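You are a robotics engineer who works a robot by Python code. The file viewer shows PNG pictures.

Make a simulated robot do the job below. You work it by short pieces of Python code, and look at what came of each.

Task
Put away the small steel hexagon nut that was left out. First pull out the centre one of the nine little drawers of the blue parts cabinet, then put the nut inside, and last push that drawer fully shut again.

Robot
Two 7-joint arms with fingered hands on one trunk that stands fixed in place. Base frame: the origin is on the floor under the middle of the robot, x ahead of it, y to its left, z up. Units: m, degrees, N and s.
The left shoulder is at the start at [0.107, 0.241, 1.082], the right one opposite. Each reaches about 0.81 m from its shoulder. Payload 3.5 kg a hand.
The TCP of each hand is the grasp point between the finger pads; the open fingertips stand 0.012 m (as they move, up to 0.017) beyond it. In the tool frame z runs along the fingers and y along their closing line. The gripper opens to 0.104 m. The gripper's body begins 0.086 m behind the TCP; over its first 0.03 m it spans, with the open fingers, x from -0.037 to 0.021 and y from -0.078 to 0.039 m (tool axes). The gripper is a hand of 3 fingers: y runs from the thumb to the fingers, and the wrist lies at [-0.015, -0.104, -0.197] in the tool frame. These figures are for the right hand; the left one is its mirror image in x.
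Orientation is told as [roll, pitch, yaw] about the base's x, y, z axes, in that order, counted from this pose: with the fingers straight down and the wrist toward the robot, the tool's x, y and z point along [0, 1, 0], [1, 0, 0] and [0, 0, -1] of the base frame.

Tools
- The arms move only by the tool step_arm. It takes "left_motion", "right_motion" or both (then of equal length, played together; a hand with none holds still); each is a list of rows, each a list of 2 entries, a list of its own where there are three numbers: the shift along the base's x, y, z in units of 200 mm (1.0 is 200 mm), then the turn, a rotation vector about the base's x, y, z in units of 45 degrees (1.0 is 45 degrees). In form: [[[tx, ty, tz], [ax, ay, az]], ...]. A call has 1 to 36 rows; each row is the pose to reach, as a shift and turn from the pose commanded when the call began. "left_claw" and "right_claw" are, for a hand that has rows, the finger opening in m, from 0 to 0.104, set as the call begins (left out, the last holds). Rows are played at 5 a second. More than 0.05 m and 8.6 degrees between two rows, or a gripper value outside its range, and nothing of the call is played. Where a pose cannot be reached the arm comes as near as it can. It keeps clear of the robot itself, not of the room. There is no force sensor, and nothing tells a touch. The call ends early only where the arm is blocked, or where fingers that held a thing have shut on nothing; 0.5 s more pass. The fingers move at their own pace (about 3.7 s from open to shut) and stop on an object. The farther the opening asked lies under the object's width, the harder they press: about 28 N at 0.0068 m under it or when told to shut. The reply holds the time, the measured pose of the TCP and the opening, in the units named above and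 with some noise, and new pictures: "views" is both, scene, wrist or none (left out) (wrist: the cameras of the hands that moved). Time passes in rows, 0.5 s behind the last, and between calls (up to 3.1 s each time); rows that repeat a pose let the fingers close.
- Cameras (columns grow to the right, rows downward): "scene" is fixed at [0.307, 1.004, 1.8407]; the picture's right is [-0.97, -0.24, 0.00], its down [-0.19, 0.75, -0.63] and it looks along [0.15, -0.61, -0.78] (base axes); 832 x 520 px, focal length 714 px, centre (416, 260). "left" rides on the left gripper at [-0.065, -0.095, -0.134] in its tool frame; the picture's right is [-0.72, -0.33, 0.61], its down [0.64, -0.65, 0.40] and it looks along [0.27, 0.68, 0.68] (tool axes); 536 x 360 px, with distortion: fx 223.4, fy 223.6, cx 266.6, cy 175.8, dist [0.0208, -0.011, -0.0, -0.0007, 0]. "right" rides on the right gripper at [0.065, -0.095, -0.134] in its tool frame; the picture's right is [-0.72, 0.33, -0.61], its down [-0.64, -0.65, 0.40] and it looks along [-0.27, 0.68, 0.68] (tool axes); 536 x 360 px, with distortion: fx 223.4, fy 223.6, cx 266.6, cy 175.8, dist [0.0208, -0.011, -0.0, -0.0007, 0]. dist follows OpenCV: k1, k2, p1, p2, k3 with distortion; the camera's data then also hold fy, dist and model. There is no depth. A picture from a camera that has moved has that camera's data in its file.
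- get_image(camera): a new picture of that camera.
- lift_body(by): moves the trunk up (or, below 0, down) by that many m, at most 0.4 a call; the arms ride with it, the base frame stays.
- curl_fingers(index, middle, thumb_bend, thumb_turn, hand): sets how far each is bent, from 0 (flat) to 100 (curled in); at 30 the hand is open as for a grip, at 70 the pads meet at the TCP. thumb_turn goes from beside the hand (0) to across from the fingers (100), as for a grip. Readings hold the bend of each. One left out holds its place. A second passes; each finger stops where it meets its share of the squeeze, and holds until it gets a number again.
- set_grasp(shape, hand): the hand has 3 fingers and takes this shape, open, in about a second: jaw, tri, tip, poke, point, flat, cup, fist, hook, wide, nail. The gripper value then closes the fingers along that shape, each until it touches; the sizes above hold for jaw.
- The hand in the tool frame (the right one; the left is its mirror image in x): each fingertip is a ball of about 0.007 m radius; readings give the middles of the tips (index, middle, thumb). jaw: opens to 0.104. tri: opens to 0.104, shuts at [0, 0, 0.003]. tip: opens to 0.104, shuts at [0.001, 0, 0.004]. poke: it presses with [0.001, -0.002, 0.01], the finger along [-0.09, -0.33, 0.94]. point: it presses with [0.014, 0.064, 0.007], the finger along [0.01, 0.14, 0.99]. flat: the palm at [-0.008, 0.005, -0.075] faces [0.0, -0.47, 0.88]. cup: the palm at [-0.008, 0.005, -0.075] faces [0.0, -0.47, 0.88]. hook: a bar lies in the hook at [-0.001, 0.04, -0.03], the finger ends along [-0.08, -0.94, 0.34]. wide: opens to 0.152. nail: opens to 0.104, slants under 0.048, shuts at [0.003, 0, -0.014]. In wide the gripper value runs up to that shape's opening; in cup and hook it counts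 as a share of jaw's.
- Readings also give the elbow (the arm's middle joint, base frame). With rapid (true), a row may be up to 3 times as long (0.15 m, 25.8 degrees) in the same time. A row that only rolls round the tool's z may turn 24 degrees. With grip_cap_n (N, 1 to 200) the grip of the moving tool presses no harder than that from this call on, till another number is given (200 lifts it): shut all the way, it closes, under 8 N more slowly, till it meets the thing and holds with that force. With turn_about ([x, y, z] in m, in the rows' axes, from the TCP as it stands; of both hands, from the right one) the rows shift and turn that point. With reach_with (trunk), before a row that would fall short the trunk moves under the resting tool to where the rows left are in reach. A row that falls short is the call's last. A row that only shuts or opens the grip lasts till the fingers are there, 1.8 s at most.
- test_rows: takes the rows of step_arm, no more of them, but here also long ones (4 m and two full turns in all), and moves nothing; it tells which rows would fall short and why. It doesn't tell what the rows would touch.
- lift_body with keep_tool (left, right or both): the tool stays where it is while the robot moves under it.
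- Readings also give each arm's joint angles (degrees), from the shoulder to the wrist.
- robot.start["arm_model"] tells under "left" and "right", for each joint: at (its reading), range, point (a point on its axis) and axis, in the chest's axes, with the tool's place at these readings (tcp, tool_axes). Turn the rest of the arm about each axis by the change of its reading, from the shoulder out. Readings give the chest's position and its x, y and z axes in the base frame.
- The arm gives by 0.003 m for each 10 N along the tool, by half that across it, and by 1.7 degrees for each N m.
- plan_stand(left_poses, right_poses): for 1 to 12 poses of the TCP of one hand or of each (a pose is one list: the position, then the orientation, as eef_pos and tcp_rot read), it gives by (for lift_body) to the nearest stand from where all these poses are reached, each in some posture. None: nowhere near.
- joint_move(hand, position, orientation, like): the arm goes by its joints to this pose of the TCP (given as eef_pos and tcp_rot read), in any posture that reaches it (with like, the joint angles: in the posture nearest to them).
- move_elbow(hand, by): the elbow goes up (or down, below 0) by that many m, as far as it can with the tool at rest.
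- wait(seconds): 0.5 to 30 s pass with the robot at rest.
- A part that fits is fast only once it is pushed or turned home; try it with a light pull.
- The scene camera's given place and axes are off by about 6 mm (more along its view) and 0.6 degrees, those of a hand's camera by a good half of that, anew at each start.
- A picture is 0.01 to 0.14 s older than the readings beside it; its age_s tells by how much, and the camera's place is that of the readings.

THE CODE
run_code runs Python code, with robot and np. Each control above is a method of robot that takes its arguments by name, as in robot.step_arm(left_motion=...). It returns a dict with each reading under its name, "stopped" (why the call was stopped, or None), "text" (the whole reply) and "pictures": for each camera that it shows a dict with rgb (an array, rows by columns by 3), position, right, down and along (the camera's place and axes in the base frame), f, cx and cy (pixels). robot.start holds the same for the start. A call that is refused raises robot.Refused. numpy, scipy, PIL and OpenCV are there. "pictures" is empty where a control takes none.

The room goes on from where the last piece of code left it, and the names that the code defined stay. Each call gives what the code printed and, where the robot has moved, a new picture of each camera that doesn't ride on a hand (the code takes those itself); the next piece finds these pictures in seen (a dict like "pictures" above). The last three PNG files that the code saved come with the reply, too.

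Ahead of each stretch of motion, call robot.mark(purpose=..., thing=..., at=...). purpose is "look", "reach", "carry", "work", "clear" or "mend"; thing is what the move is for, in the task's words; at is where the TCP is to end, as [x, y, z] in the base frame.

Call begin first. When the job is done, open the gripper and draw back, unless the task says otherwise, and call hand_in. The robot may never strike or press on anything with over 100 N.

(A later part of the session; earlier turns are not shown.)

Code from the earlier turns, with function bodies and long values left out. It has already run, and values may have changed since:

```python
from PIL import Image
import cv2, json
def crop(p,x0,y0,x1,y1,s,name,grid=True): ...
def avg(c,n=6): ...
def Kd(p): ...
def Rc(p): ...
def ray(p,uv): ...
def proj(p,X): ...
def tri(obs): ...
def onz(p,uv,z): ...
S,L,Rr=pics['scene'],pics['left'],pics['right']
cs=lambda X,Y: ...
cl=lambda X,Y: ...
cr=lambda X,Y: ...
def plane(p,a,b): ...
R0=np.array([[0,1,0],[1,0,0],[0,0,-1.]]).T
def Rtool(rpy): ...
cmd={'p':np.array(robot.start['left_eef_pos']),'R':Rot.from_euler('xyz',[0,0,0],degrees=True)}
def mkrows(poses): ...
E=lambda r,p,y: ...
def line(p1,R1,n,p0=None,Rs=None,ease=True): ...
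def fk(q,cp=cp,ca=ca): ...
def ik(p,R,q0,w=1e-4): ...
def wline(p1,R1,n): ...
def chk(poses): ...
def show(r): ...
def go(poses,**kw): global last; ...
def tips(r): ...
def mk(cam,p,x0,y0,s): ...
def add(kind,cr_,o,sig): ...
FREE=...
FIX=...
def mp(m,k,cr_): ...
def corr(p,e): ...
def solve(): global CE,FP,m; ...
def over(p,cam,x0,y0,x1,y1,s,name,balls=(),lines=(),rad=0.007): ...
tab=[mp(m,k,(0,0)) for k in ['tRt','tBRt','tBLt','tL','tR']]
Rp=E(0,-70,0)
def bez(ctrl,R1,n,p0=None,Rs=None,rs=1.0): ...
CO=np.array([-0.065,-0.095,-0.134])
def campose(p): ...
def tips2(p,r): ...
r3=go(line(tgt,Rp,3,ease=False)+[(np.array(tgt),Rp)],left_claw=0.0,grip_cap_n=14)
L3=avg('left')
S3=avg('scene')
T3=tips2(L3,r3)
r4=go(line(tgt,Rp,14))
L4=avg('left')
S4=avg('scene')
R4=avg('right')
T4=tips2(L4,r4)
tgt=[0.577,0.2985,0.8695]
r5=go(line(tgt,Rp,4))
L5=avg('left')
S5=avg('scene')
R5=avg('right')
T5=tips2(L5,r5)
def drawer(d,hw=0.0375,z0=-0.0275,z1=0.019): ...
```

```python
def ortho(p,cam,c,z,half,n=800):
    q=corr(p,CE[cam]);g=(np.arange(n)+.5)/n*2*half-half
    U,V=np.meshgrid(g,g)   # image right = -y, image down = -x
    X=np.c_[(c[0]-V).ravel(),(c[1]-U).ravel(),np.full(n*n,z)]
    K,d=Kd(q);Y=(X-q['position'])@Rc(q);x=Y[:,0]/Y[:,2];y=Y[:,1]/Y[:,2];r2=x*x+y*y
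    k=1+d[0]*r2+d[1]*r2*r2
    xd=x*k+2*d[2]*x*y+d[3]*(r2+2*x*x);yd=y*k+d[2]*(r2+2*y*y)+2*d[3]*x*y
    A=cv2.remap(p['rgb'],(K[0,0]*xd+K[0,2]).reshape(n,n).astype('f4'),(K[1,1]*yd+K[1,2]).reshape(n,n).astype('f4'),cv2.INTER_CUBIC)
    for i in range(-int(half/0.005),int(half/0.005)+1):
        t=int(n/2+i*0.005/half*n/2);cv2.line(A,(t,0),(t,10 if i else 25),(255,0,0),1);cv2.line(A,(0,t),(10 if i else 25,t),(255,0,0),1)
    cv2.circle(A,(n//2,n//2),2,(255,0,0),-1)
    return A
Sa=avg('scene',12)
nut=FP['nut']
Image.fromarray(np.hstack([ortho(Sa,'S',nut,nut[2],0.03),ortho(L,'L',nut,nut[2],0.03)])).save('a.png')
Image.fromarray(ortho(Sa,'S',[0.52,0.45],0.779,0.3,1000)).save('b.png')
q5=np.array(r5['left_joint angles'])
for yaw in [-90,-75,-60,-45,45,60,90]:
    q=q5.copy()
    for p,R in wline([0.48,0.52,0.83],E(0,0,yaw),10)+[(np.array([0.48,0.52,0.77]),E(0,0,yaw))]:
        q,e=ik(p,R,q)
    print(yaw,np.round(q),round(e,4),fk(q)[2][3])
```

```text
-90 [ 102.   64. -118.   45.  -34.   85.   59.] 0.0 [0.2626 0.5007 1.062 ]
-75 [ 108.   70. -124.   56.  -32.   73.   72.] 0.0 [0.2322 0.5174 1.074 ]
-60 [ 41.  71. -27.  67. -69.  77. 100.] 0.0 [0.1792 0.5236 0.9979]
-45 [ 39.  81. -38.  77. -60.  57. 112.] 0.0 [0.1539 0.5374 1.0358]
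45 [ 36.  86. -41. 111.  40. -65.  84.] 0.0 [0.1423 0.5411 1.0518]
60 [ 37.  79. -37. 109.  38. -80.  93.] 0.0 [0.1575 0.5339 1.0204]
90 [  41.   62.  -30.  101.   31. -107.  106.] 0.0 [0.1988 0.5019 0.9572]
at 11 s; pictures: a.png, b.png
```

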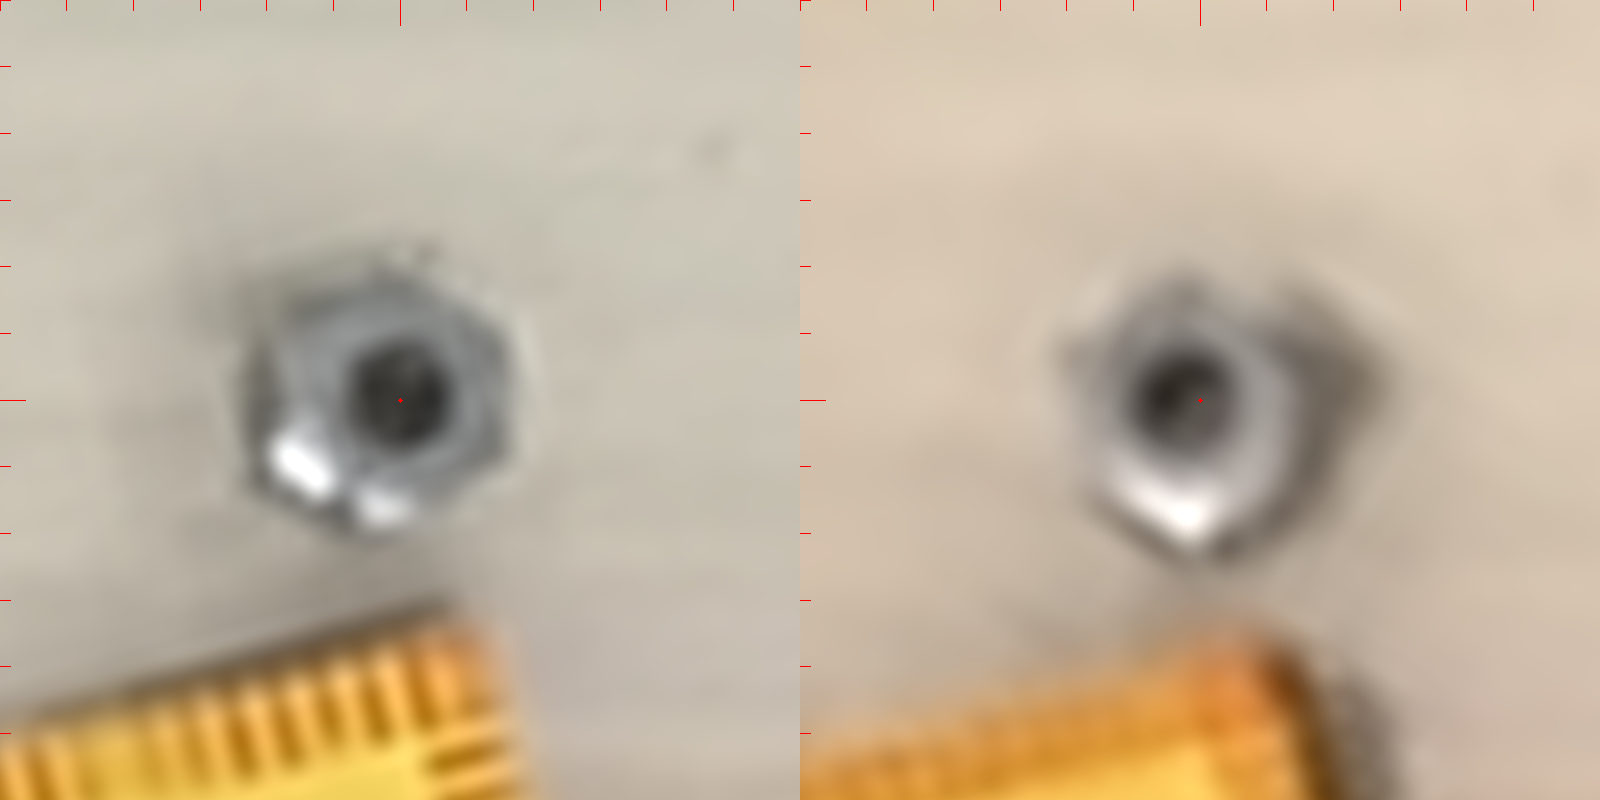

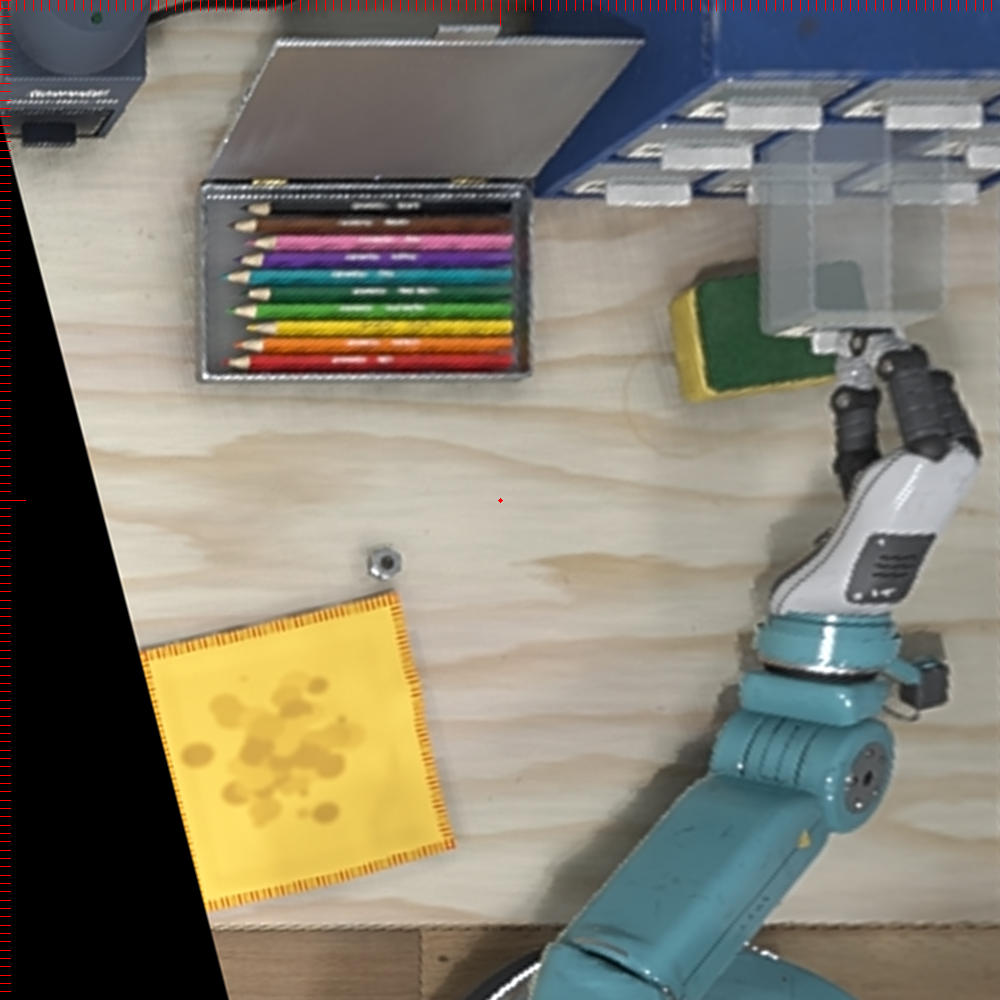

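```python
def tonut(yaw):
    P=bez([[0.50,0.2985,0.8695],[0.48,0.46,0.93],[0.482,0.521,0.85]],E(0,0,yaw),22)
    return [(cmd['p'].copy(),cmd['R'])]*2+P
for yaw in [-90,90]:
    P=tonut(yaw)+line([0.482,0.521,0.772],E(0,0,yaw),4,p0=[0.482,0.521,0.85],Rs=E(0,0,yaw))
    print(yaw,chk(P),robot.test_rows(left_motion=mkrows(P))['text'])
    q=q5.copy()
    for i,(p,R) in enumerate(P):
        q,e=ik(p,R,q,w=2e-3);pt=fk(q)[2]
        if i%2==1: print(np.round(q),round(e,4),pt[3],pt[5],'cam',p+R.as_matrix()@R0@CO)
```

```text
-90 (np.float64(0.02757716446627534), np.float64(7.7709224076727175)) every row is in reach
left fingertips at the last pose, as now bent (base frame): [[0.476, 0.514, 0.769], [0.493, 0.514, 0.768], [0.482, 0.527, 0.77]]
[ 26.  61. -48. 116. -74. -56. 120.] 0.0 [0.1594 0.4942 0.9231] [0.3559 0.3136 0.8388] cam [0.4186 0.2335 0.8261]
[ 25.  63. -48. 118. -74. -55. 121.] 0.0 [0.1558 0.5008 0.933 ] [0.3503 0.3205 0.8435] cam [0.4105 0.239  0.828 ]
[ 24.  70. -48. 121. -73. -51. 123.] 0.0001 [0.1464 0.5189 0.9663] [0.3361 0.3433 0.8591] cam [0.3886 0.2585 0.8358]
[ 23.  83. -48. 124. -75. -44. 132.] 0.0002 [0.1346 0.5384 1.0274] [0.3226 0.3852 0.8877] cam [0.3616 0.2973 0.8527]
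[ 23.  96. -48. 122. -90. -35. 154.] 0.0006 [0.1239 0.5438 1.0978] [0.3207 0.4411 0.9273] cam [0.3407 0.3537 0.8788]
[-13. 126. -31. 117. -95. -56. 172.] 0.014 [0.2052 0.4939 1.2184] [0.3273 0.4892 0.9666] cam [0.3322 0.4188 0.9109]
[-29. 147. -41. 113. -94. -79. 172.] 0.0528 [0.2889 0.4217 1.2442] [0.3255 0.524  0.9862] cam [0.3376 0.4831 0.9431]
[ -32.  147.  -45.  104. -105.  -80.  172.] 0.0833 [0.2952 0.4229 1.2353] [0.3318 0.5654 0.9972] cam [0.354  0.5381 0.9687]
[ -38.  147.  -48.   93. -113.  -84.  172.] 0.1027 [0.3094 0.4238 1.2148] [0.3461 0.6056 1.0052] cam [0.376  0.5784 0.9831]
[ -45.  147.  -49.   82. -118.  -88.  172.] 0.1123 [0.3222 0.4243 1.1919] [0.3649 0.6329 1.0103] cam [0.397  0.6023 0.9867]
[ -49.  147.  -50.   76. -120.  -89.  172.] 0.1165 [0.3297 0.4244 1.1755] [0.3799 0.6457 1.0116] cam [0.4118 0.6132 0.9852]
[ -50.  147.  -50.   74. -121.  -90.  172.] 0.1178 [0.332  0.4245 1.1697] [0.3855 0.6491 1.0115] cam [0.417 0.616 0.984]
[ -53.  147.  -46.   75. -119.  -85.  172.] 0.1087 [0.3375 0.4233 1.1566] [0.3894 0.6355 0.9816] cam [0.417 0.616 0.945]
[ -58.  147.  -42.   75. -117.  -80.  172.] 0.1013 [0.3435 0.4222 1.1383] [0.3935 0.6246 0.9516] cam [0.417 0.616 0.906]
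90 (np.float64(0.02757716446627534), np.float64(7.7709224076727175)) every row is in reach
left fingertips at the last pose, as now bent (base frame): [[0.488, 0.526, 0.769], [0.471, 0.526, 0.768], [0.482, 0.513, 0.77]]
[ 26.  61. -48. 116. -74. -56. 120.] 0.0 [0.1594 0.4942 0.9231] [0.3559 0.3136 0.8388] cam [0.4186 0.2335 0.8261]
[ 25.  61. -48. 118. -71. -58. 118.] 0.0001 [0.1571 0.4943 0.9227] [0.3495 0.3073 0.8429] cam [0.4141 0.2287 0.8305]
[ 23.  61. -47. 124. -64. -63. 112.] 0.0001 [0.1517 0.4954 0.9228] [0.3328 0.2925 0.8568] cam [0.4029 0.2186 0.845 ]
[ 21.  62. -45. 132. -53. -73. 105.] 0.0002 [0.147  0.4983 0.9262] [0.3153 0.2789 0.8833] cam [0.3931 0.2132 0.8711]
[ 21.  63. -40. 138. -39. -84. 100.] 0.0002 [0.1479 0.5019 0.9324] [0.3084 0.2728 0.9208] cam [0.3944 0.219  0.9061]
[ 24.  63. -33. 142. -21. -96.  98.] 0.0002 [0.1553 0.5046 0.9397] [0.3173 0.2777 0.9637] cam [0.4098 0.2382 0.9435]
[  27.   63.  -23.  140.   -4. -106.   96.] 0.0002 [0.1658 0.5052 0.9448] [0.3414 0.2955 1.0043] cam [0.4367 0.2709 0.9757]
[  31.   61.  -16.  133.   10. -113.   94.] 0.0001 [0.1778 0.5024 0.9451] [0.3749 0.3249 1.0346] cam [0.4692 0.3135 0.9959]
[  40.   66.  -21.  123.   24. -115.  101.] 0.0009 [0.1878 0.5136 0.976 ] [0.41   0.3602 1.0497] cam [0.5007 0.358  1.0015]
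[  48.   68.  -29.  114.   33. -115.  104.] 0.0004 [0.1976 0.5167 0.9931] [0.4402 0.3902 1.0523] cam [0.5259 0.395  0.996 ]
[  53.   68.  -33.  107.   38. -115.  105.] 0.0002 [0.2058 0.5153 0.9978] [0.46   0.4099 1.0492] cam [0.5417 0.4182 0.9877]
[  55.   68.  -35.  104.   39. -115.  105.] 0.0 [0.2091 0.5144 0.9989] [0.4669 0.4166 1.0473] cam [0.547 0.426 0.984]
[  50.   67.  -36.  103.   37. -110.  107.] 0.0001 [0.2048 0.5124 0.9877] [0.4669 0.4165 1.0083] cam [0.547 0.426 0.945]
[  47.   65.  -38.  100.   35. -105.  110.] 0.0 [0.2026 0.5084 0.975 ] [0.4669 0.4166 0.9693] cam [0.547 0.426 0.906]
at 11 s; pictures: scene
```

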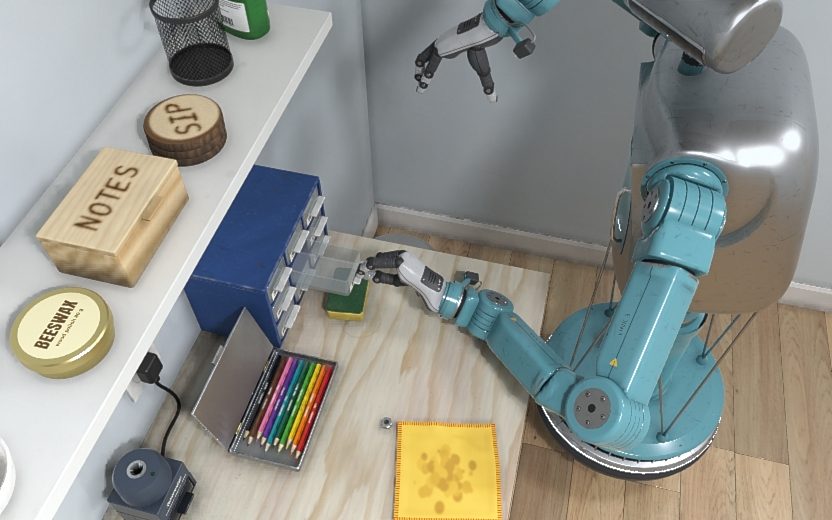

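```python
Rn=E(0,0,83)
hov=[0.480,0.521,0.84]
P=[(cmd['p'].copy(),cmd['R'])]*2+bez([[0.50,0.2985,0.8695],[0.48,0.47,0.90],hov],Rn,22)
print(robot.test_rows(left_motion=mkrows(P))['text'])
robot.mark(purpose='reach',thing='small steel hexagon nut',at=hov)
r6=go(P,left_claw=0.104)
if r6['stopped'] is None:
    r7_=robot.set_grasp(shape='nail',hand='left');show(r7_)
L6=avg('left');S6=avg('scene')
T6=tips2(L6,r7_);print(campose(L6),T6)
over(S6,'S',290,270,490,470,5,'a.png',T6,drawer(0.1))
over(L6,'L',0,0,536,360,3,'b.png',list(T6)+[nut])
```

```text
every row is in reach
left fingertips at the last pose, as now bent (base frame): [[0.487, 0.526, 0.837], [0.47, 0.528, 0.836], [0.479, 0.513, 0.838]]
max step (np.float64(0.01921815236309181), np.float64(7.422624938307491))
clock: 18.4
left_eef_pos: [0.481, 0.5216, 0.8396]
left_tcp_rot: [-0.1, -0.3, 83.1]
left_grip_width: 0.0986
left_shape: jaw
left_bend: [30.0, 30.0, 34.0, 98.0]
left_fingertips: [[-0.0064, 0.0592, 0.0032], [0.0106, 0.0588, 0.0037], [-0.0001, -0.059, 0.0015]]
left_joint angles: [39.9, 61.6, -16.0, 107.0, 28.7, -114.7, 91.8]
left_elbow: [0.1983, 0.4982, 0.9593]
left joints allow a turn about the tool's z of: [120.0, -90.0]
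trunk travel left (down, up): [-0.181, 0.573]
chest position: [0.0869, -0.0003, 1.0865]
chest axes: [[0.9701, 0.0, -0.2428], [0.0, 1.0, 0.0], [0.2428, 0.0, 0.9701]]
stopped: None
stopped None
clock 19.3
left_eef_pos [0.4809, 0.5214, 0.8396]
left_tcp_rot [-0.1, -0.3, 83.1]
left_grip_width 0.0931
left_shape nail
left_bend [31.0, 90.0, 34.0, 97.0]
left_fingertips [[0.0003, 0.0585, 0.0016], [0.0088, -0.0042, -0.0416], [-0.0001, -0.059, 0.0015]]
left_joint angles [39.9, 61.7, -16.0, 107.1, 28.6, -114.7, 91.8]
left_elbow [0.1983, 0.4982, 0.9593]
chest position [0.0869, -0.0003, 1.0866]
(array([0.4807, 0.5215, 0.8395]), array([[-0.9926,  0.1214,  0.0023],
       [ 0.1215,  0.9926,  0.0066],
       [-0.0015,  0.0068, -1.    ]])) [[0.4875 0.5796 0.8382]
 [0.4714 0.5181 0.881 ]
 [0.4737 0.4629 0.8375]]
at 21 s; pictures: scene, a.png, b.png
```

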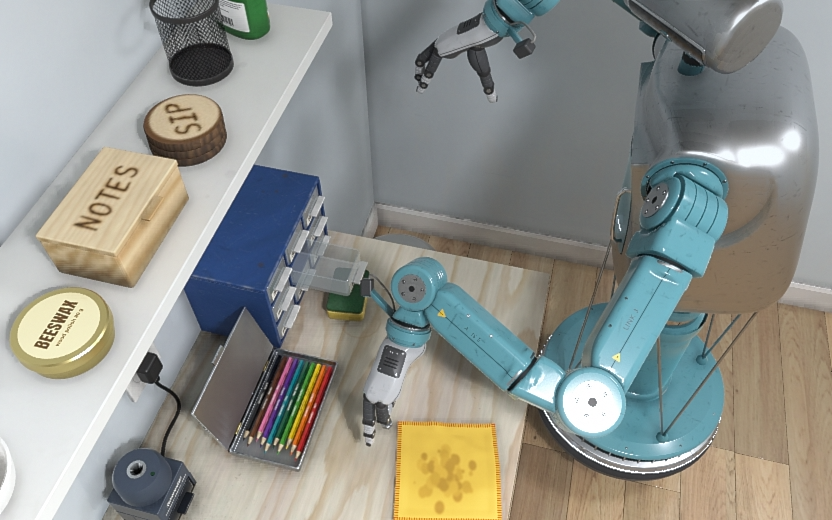

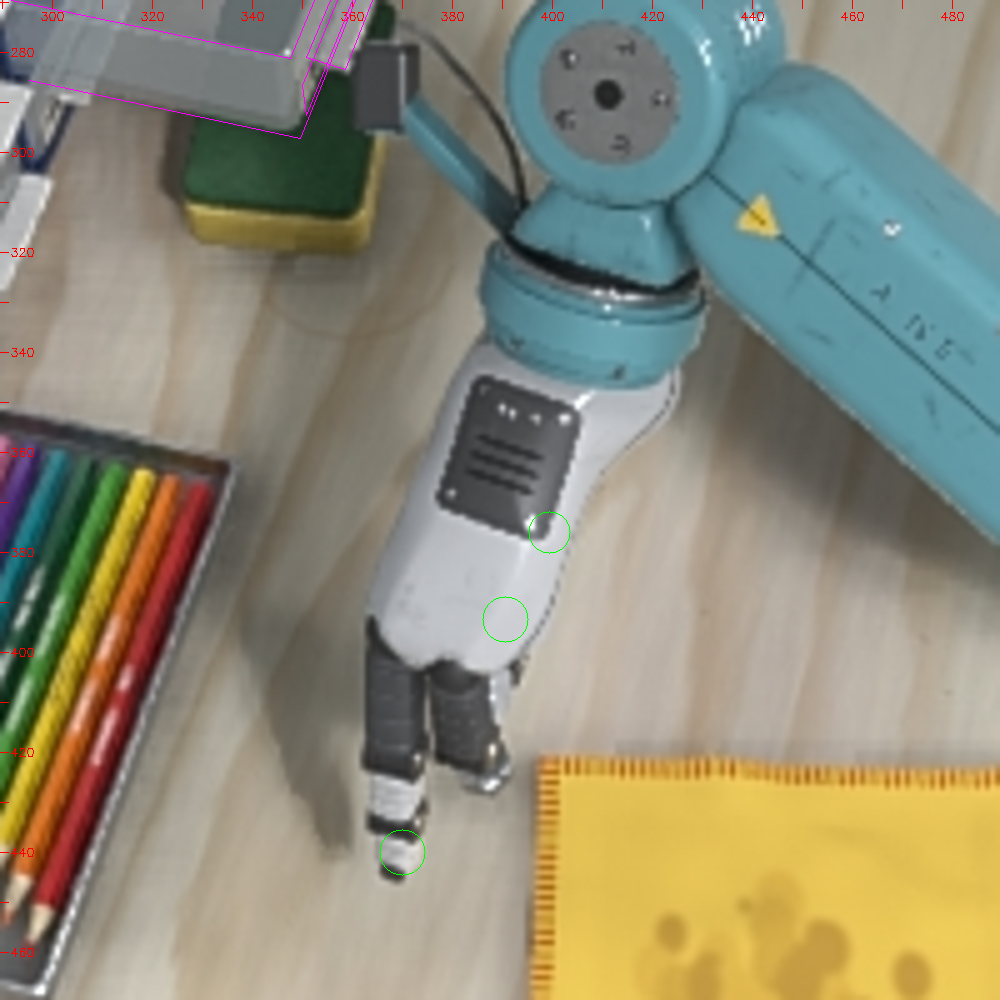

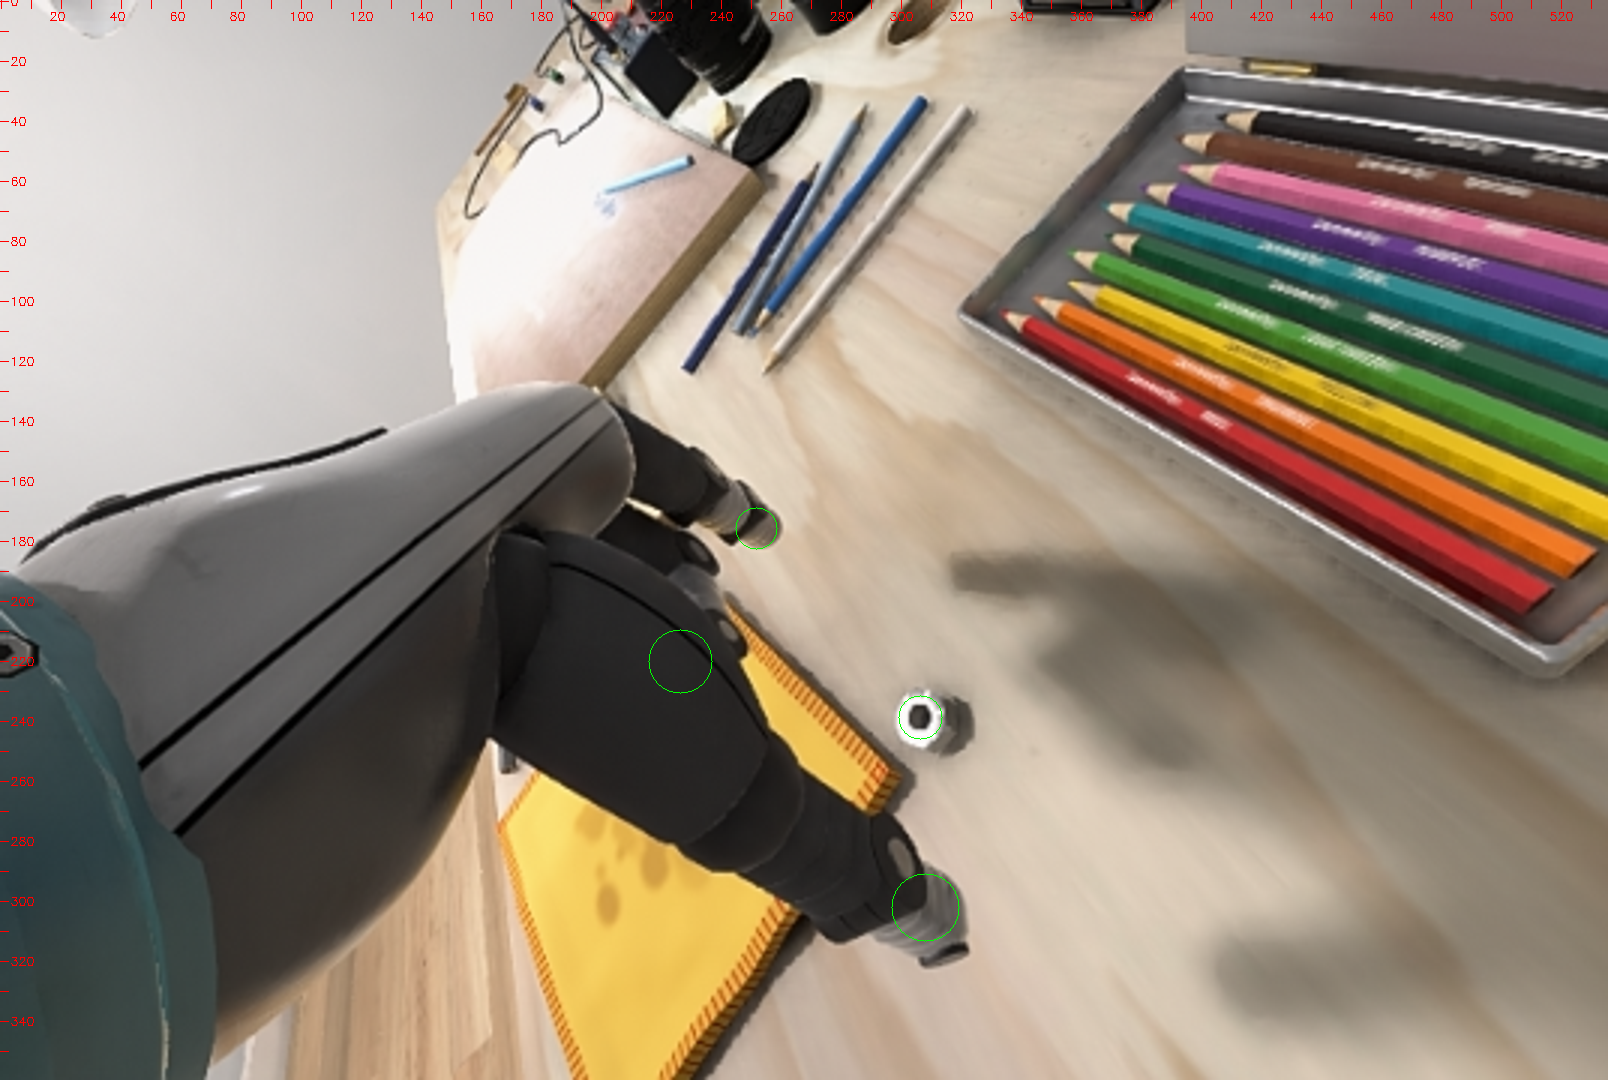

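```python
tgt=[0.4785,0.521,0.798]
robot.mark(purpose='reach',thing='small steel hexagon nut',at=tgt)
r8=go(line(tgt,E(0,0,86),13),left_claw=0.028)
L8=avg('left');S8=avg('scene')
T8=tips2(L8,r8);print(campose(L8),T8,(T8[0]+T8[2])/2)
over(L6,'L',280,215,340,275,16,'a.png',[nut],rad=0.0005)
over(L8,'L',210,160,330,280,9,'b.png',list(T8)+[nut])
Image.fromarray(np.hstack([ortho(L6,'L',nut,nut[2],0.03),ortho(L8,'L',nut,nut[2],0.03)])).save('c.png')
```

```text
max step (np.float64(0.005065768202910336), np.float64(0.36161004076595576))
clock: 25.9
left_eef_pos: [0.4781, 0.5204, 0.7992]
left_tcp_rot: [-0.2, -0.1, 86.0]
left_grip_width: 0.0288
left_shape: nail
left_bend: [71.0, 93.0, 50.0, 100.0]
left_fingertips: [[-0.0017, 0.0213, -0.0132], [0.0089, -0.0035, -0.047], [0.0, -0.0222, -0.0152]]
left_joint angles: [37.7, 62.1, -21.1, 104.7, 29.0, -110.1, 98.8]
left_elbow: [0.1929, 0.5005, 0.9554]
left joints allow a turn about the tool's z of: [80.0, -80.0]
trunk travel left (down, up): [-0.181, 0.573]
chest position: [0.0869, -0.0003, 1.0864]
chest axes: [[0.9701, 0.0, -0.2428], [0.0, 1.0, 0.0], [0.2428, 0.0, 0.9701]]
stopped: None
(array([0.4771, 0.5215, 0.798 ]), array([[-0.9975,  0.0707,  0.0023],
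       [ 0.0707,  0.9975,  0.0033],
       [-0.002 ,  0.0035, -1.    ]])) [[0.4803 0.5426 0.8113]
 [0.4679 0.5185 0.845 ]
 [0.4755 0.4993 0.8131]] [0.4779 0.5209 0.8122]
at 26 s; pictures: scene, a.png, b.png, c.png
```

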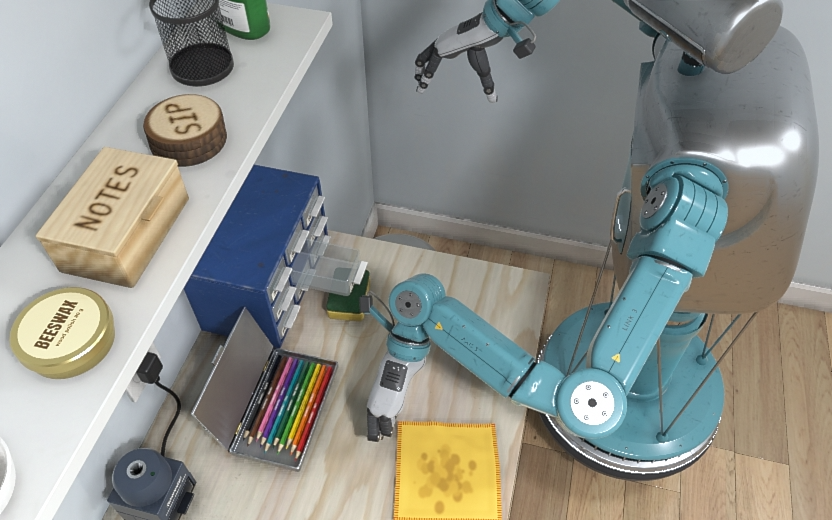

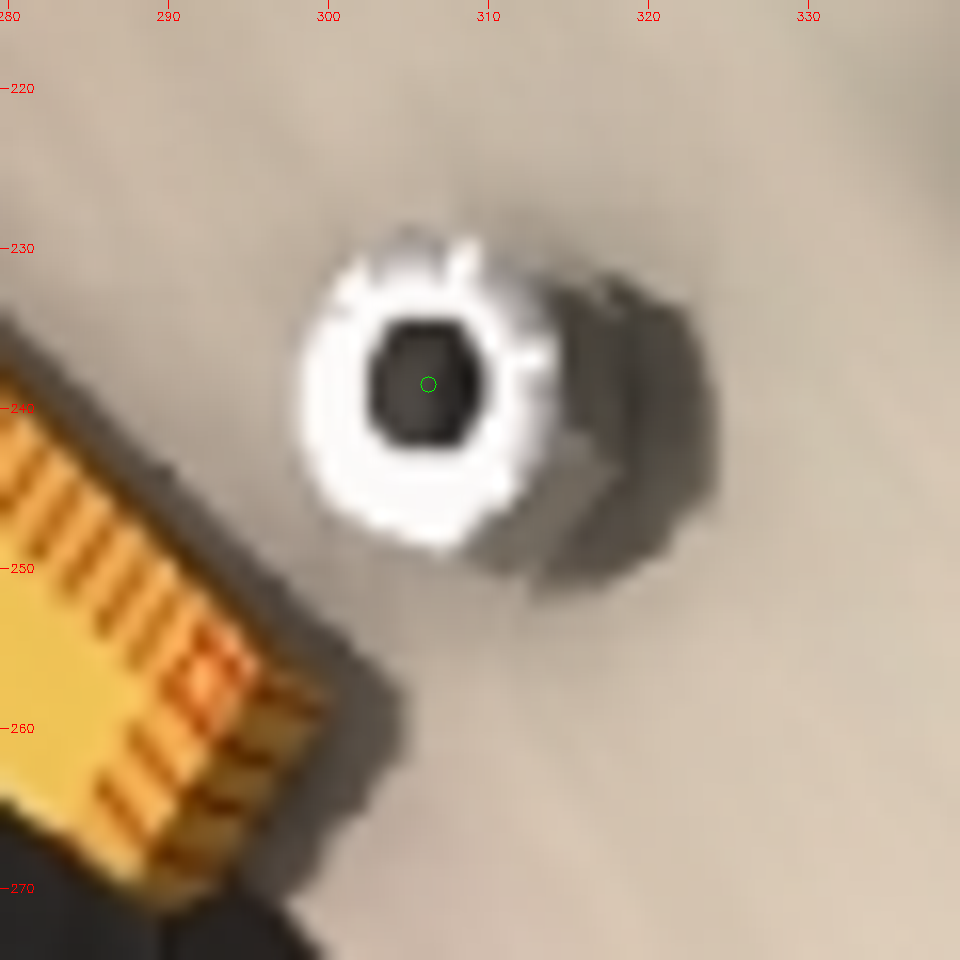

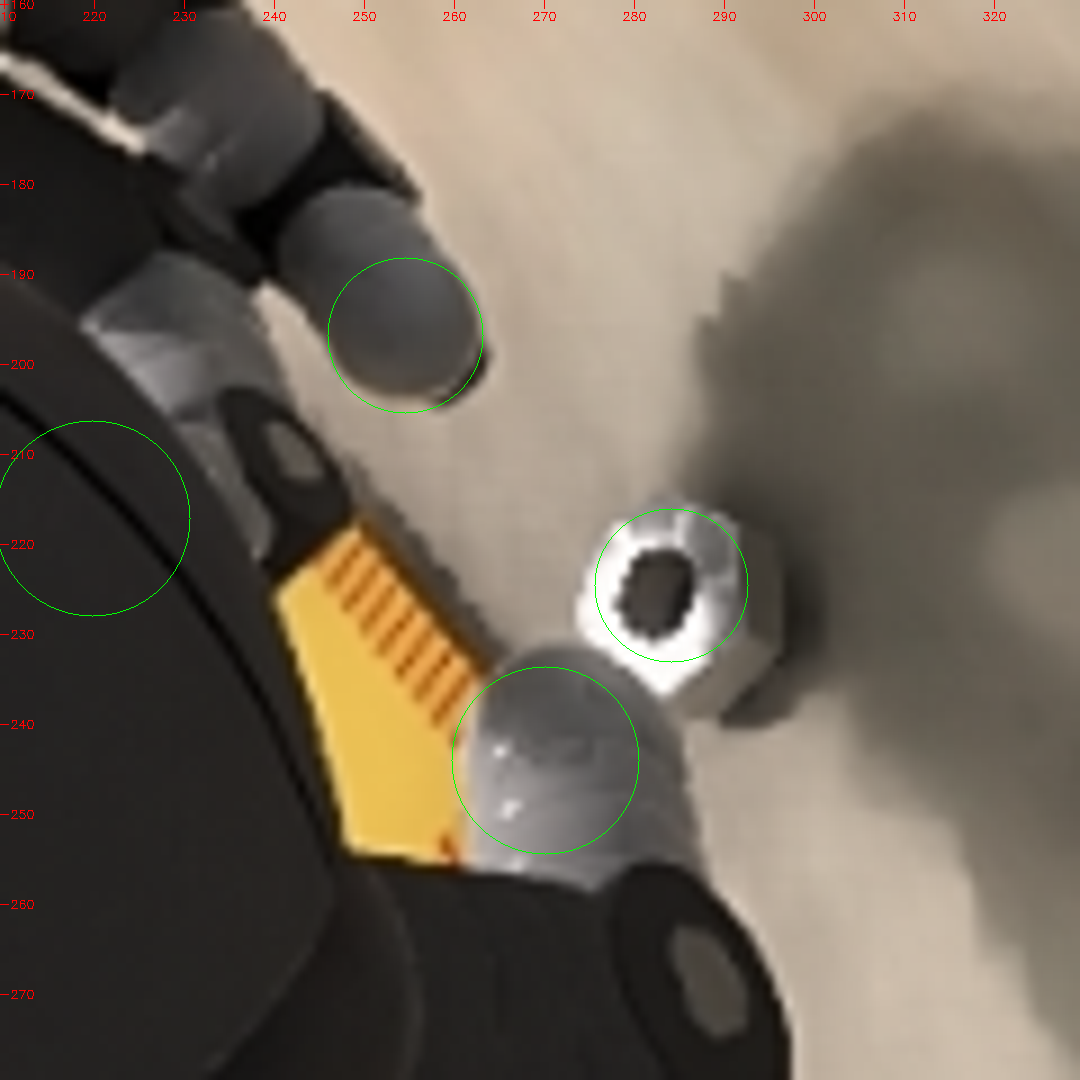

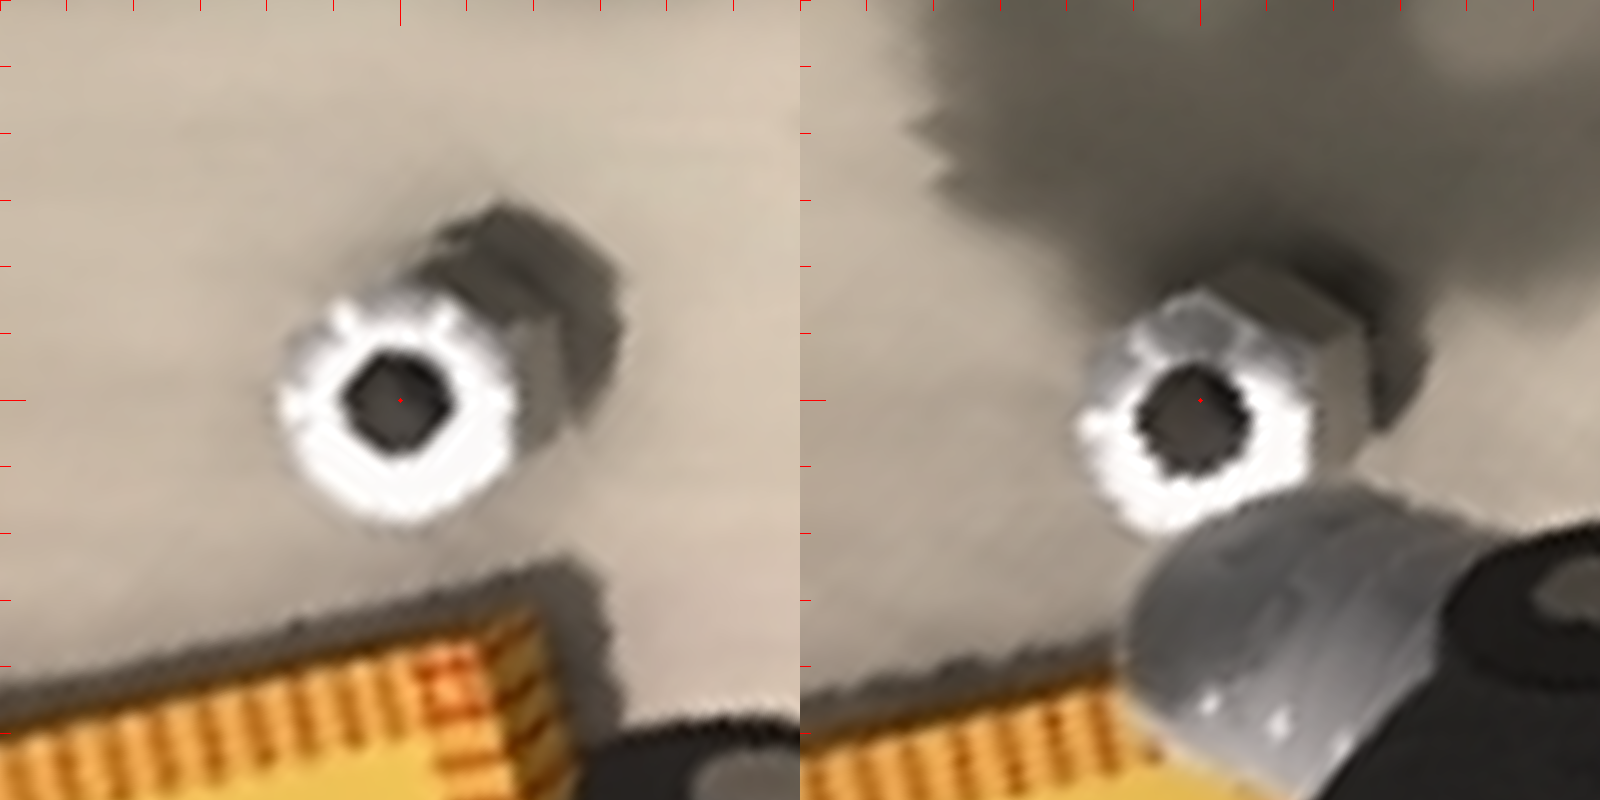

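```python
g6=mk('L',L6,280,215,16);g8=mk('L',L8,210,160,9)
FREE['nut']+=[g6(425,384),g8(657,594)]
FREE['cloth']+=[g6(262,668)]
FIX+=[(T8[0],g8(405,333),1.5)]
solve()
print(onz(corr(L6,CE['L']),g6(330,700)[2],0.779),onz(corr(L6,CE['L']),g6(330,700)[2],0.777))
```

```text
rms 0.7721258714739545 max 3.0564956902560425
ox 0.6834 0.0009
oy 0.2994 0.0007
oz 0.8683 0.0008
yaw -0.0034 0.0028
py 0.083 0.0003
pz 0.0542 0.0002
tw 0.0239 0.0001
td 0.0139 0.0003
lw 0.0301 0.0001
lt -0.0064 0.0002
lb -0.0235 0.0002
S [ 0.0023 -0.002  -0.0082] [-0.3681 -0.3741 -0.4896]
L [ 0.0003 -0.0033 -0.0016] [0.0142 0.04   0.3862]
R [0.0018 0.0014 0.0011] [-0.5282  0.018   0.3495]
spot1 [0.724  0.3835 0.9483] [0.0013 0.001  0.0011]
spot2 [0.7594 0.1827 0.9478] [0.0017 0.0012 0.0013]
bfl [0.6993 0.4289 0.779 ] [0.0014 0.0011 0.0014]
bfr [0.6976 0.1693 0.7793] [0.0019 0.0011 0.0012]
tbr [0.8452 0.1691 0.9482] [0.005  0.0016 0.0029]
nut [0.4801 0.5206 0.7871] [0.0008 0.0008 0.0017]
cloth [0.4628 0.5147 0.7871] [0.0009 0.0008 0.0018]
fix S [0.9953 0.4041]
fix S [1.1171 0.4743]
fix S [0.4587 0.2968]
fix S [-0.5828 -0.9927]
fix L [-0.1235  0.3984]
fix L [-0.9741 -0.12  ]
fix L [ 2.2031 -1.2885]
fix L [-0.0131  0.222 ]
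[0.4623 0.5145 0.779 ] [0.4616 0.5155 0.777 ]
at 26 s; pictures: none, as the robot has not moved
```

```python
nut=FP['nut']
Rn=E(0,0,87)
tgt=[0.4790,0.5210,0.7728]
robot.mark(purpose='reach',thing='small steel hexagon nut',at=tgt)
r9=go(line(tgt,Rn,6),views='wrist')
L9=r9['pictures']['left'];T9=tips2(L9,r9);print(campose(L9)[0],T9)
over(L9,'L',210,160,330,280,8,'a.png',list(T9)+[nut])
if r9['stopped'] is None:
    r10=go([(np.array(tgt),Rn)]*2,left_claw=0.0,grip_cap_n=5)
    L10=avg('left',3);T10=tips2(L10,r10);print(campose(L10)[0],T10)
    over(L10,'L',210,160,330,280,8,'b.png',list(T10)+[nut])
```

```text
max step (np.float64(0.006301239957341814), np.float64(0.24999999999999986))
clock: 27.5
left_eef_pos: [0.4781, 0.5206, 0.7745]
left_tcp_rot: [-0.3, -0.1, 86.9]
left_grip_width: 0.0288
left_shape: nail
left_bend: [71.0, 93.0, 50.0, 100.0]
left_fingertips: [[-0.0017, 0.0213, -0.0132], [0.0089, -0.0035, -0.047], [0.0, -0.0222, -0.0152]]
left_joint angles: [35.7, 60.4, -22.0, 102.8, 26.9, -107.7, 100.6]
left_elbow: [0.1894, 0.4954, 0.9427]
left joints allow a turn about the tool's z of: [80.0, -80.0]
trunk travel left (down, up): [-0.181, 0.573]
chest position: [0.0869, -0.0003, 1.0864]
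chest axes: [[0.9701, 0.0, -0.2428], [0.0, 1.0, 0.0], [0.2428, 0.0, 0.9701]]
stopped: None
[0.4779 0.5198 0.7724] [[0.4807 0.541  0.7856]
 [0.4687 0.5167 0.8193]
 [0.4767 0.4976 0.7876]]
max step (np.float64(0.0), np.float64(1.2722218725854067e-14))
clock: 29.3
left_eef_pos: [0.4779, 0.5205, 0.7746]
left_tcp_rot: [-0.3, -0.1, 86.9]
left_grip_width: 0.011
left_shape: nail
left_bend: [74.0, 97.0, 50.0, 100.0]
left_fingertips: [[-0.0037, 0.0122, -0.015], [0.0088, -0.0043, -0.054], [-0.0029, -0.0152, -0.0149]]
left_joint angles: [35.7, 60.4, -22.0, 102.8, 26.9, -107.7, 100.6]
left_elbow: [0.1894, 0.4954, 0.9427]
left joints allow a turn about the tool's z of: [80.0, -80.0]
trunk travel left (down, up): [-0.181, 0.573]
chest position: [0.0869, -0.0003, 1.0864]
chest axes: [[0.9701, 0.0, -0.2428], [0.0, 1.0, 0.0], [0.2428, 0.0, 0.9701]]
stopped: None
[0.4777 0.5196 0.7725] [[0.482  0.5316 0.7875]
 [0.4685 0.5158 0.8265]
 [0.4798 0.5043 0.7874]]
at 29 s; pictures: scene, a.png, b.png
```

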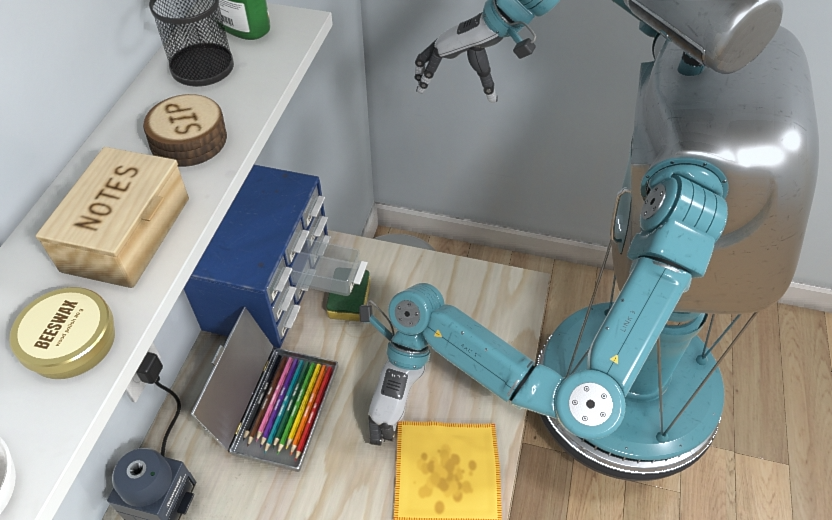

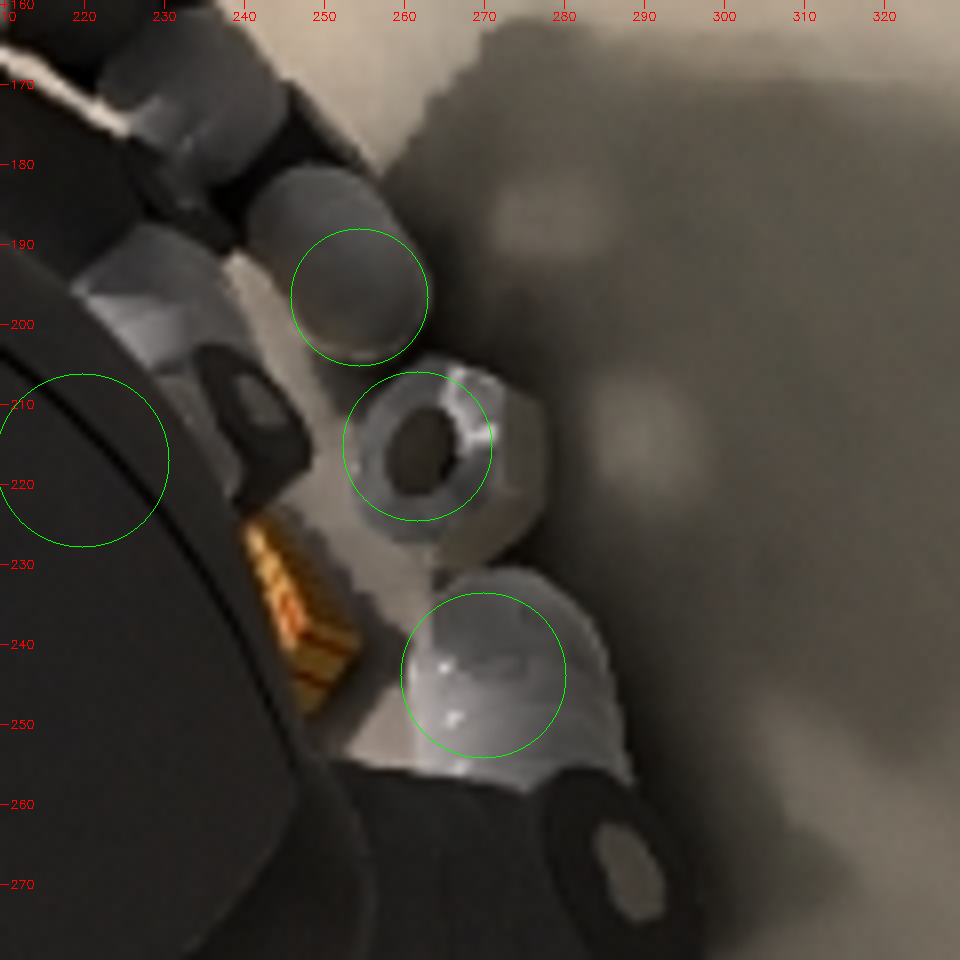

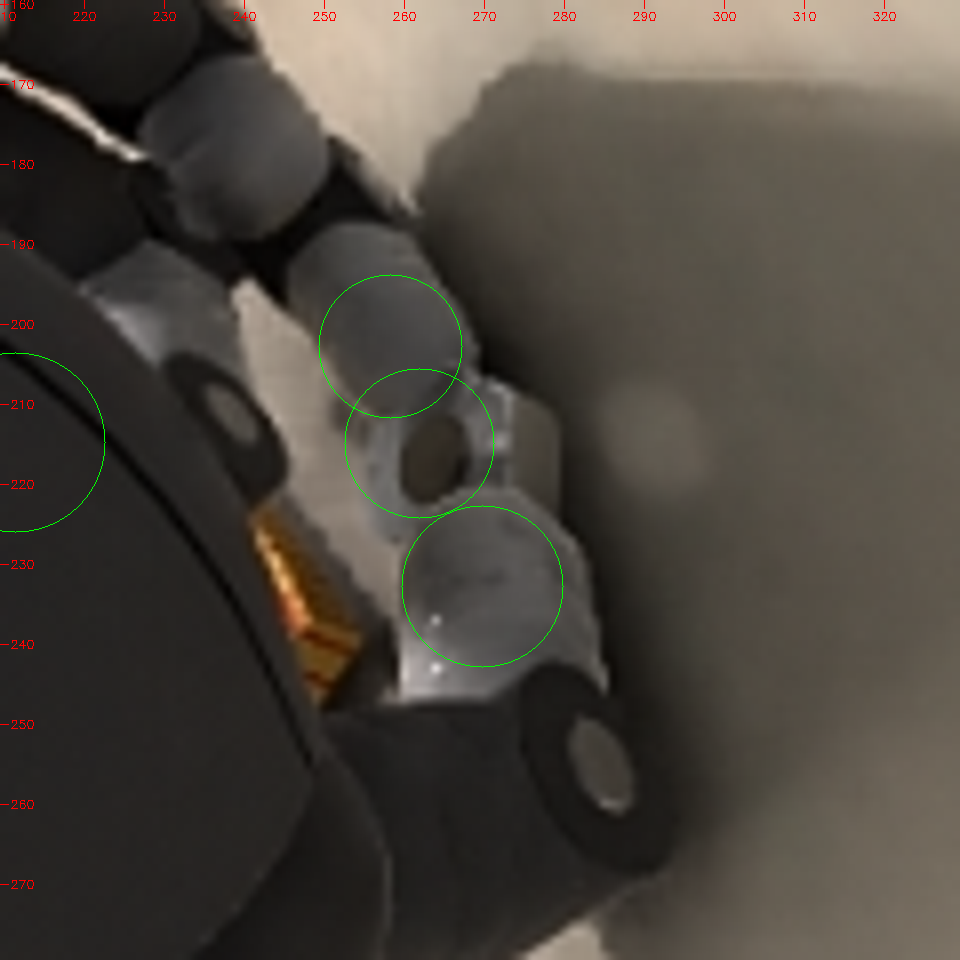

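```python
tgt=[0.4790,0.5210,0.8128]
robot.mark(purpose='carry',thing='small steel hexagon nut',at=tgt)
r11=go(line(tgt,Rn,5,ease=False))
L11=avg('left',3);T11=tips2(L11,r11);print(campose(L11)[0],T11)
over(L11,'L',180,130,330,280,7,'b.png',list(T11)+[nut])
```

```text
max step (np.float64(0.008000000000000007), np.float64(0.0))
clock: 30.7
left_eef_pos: [0.4794, 0.5181, 0.8155]
left_tcp_rot: [-0.3, -0.1, 86.9]
left_grip_width: 0.0111
left_shape: nail
left_bend: [74.0, 99.0, 50.0, 100.0]
left_fingertips: [[-0.0033, 0.0118, -0.0118], [0.0088, -0.0034, -0.0566], [-0.0029, -0.0152, -0.0149]]
left_joint angles: [39.7, 61.6, -20.2, 105.2, 29.0, -113.2, 98.1]
left_elbow: [0.1945, 0.4983, 0.958]
left joints allow a turn about the tool's z of: [80.0, -80.0]
trunk travel left (down, up): [-0.181, 0.573]
chest position: [0.0869, -0.0003, 1.0865]
chest axes: [[0.9701, 0.0, -0.2427], [0.0, 1.0, 0.0], [0.2427, 0.0, 0.9701]]
stopped: None
[0.4795 0.5198 0.8136] [[0.4834 0.5314 0.8254]
 [0.4703 0.5168 0.8701]
 [0.4816 0.5044 0.8284]]
at 31 s; pictures: scene, b.png
```

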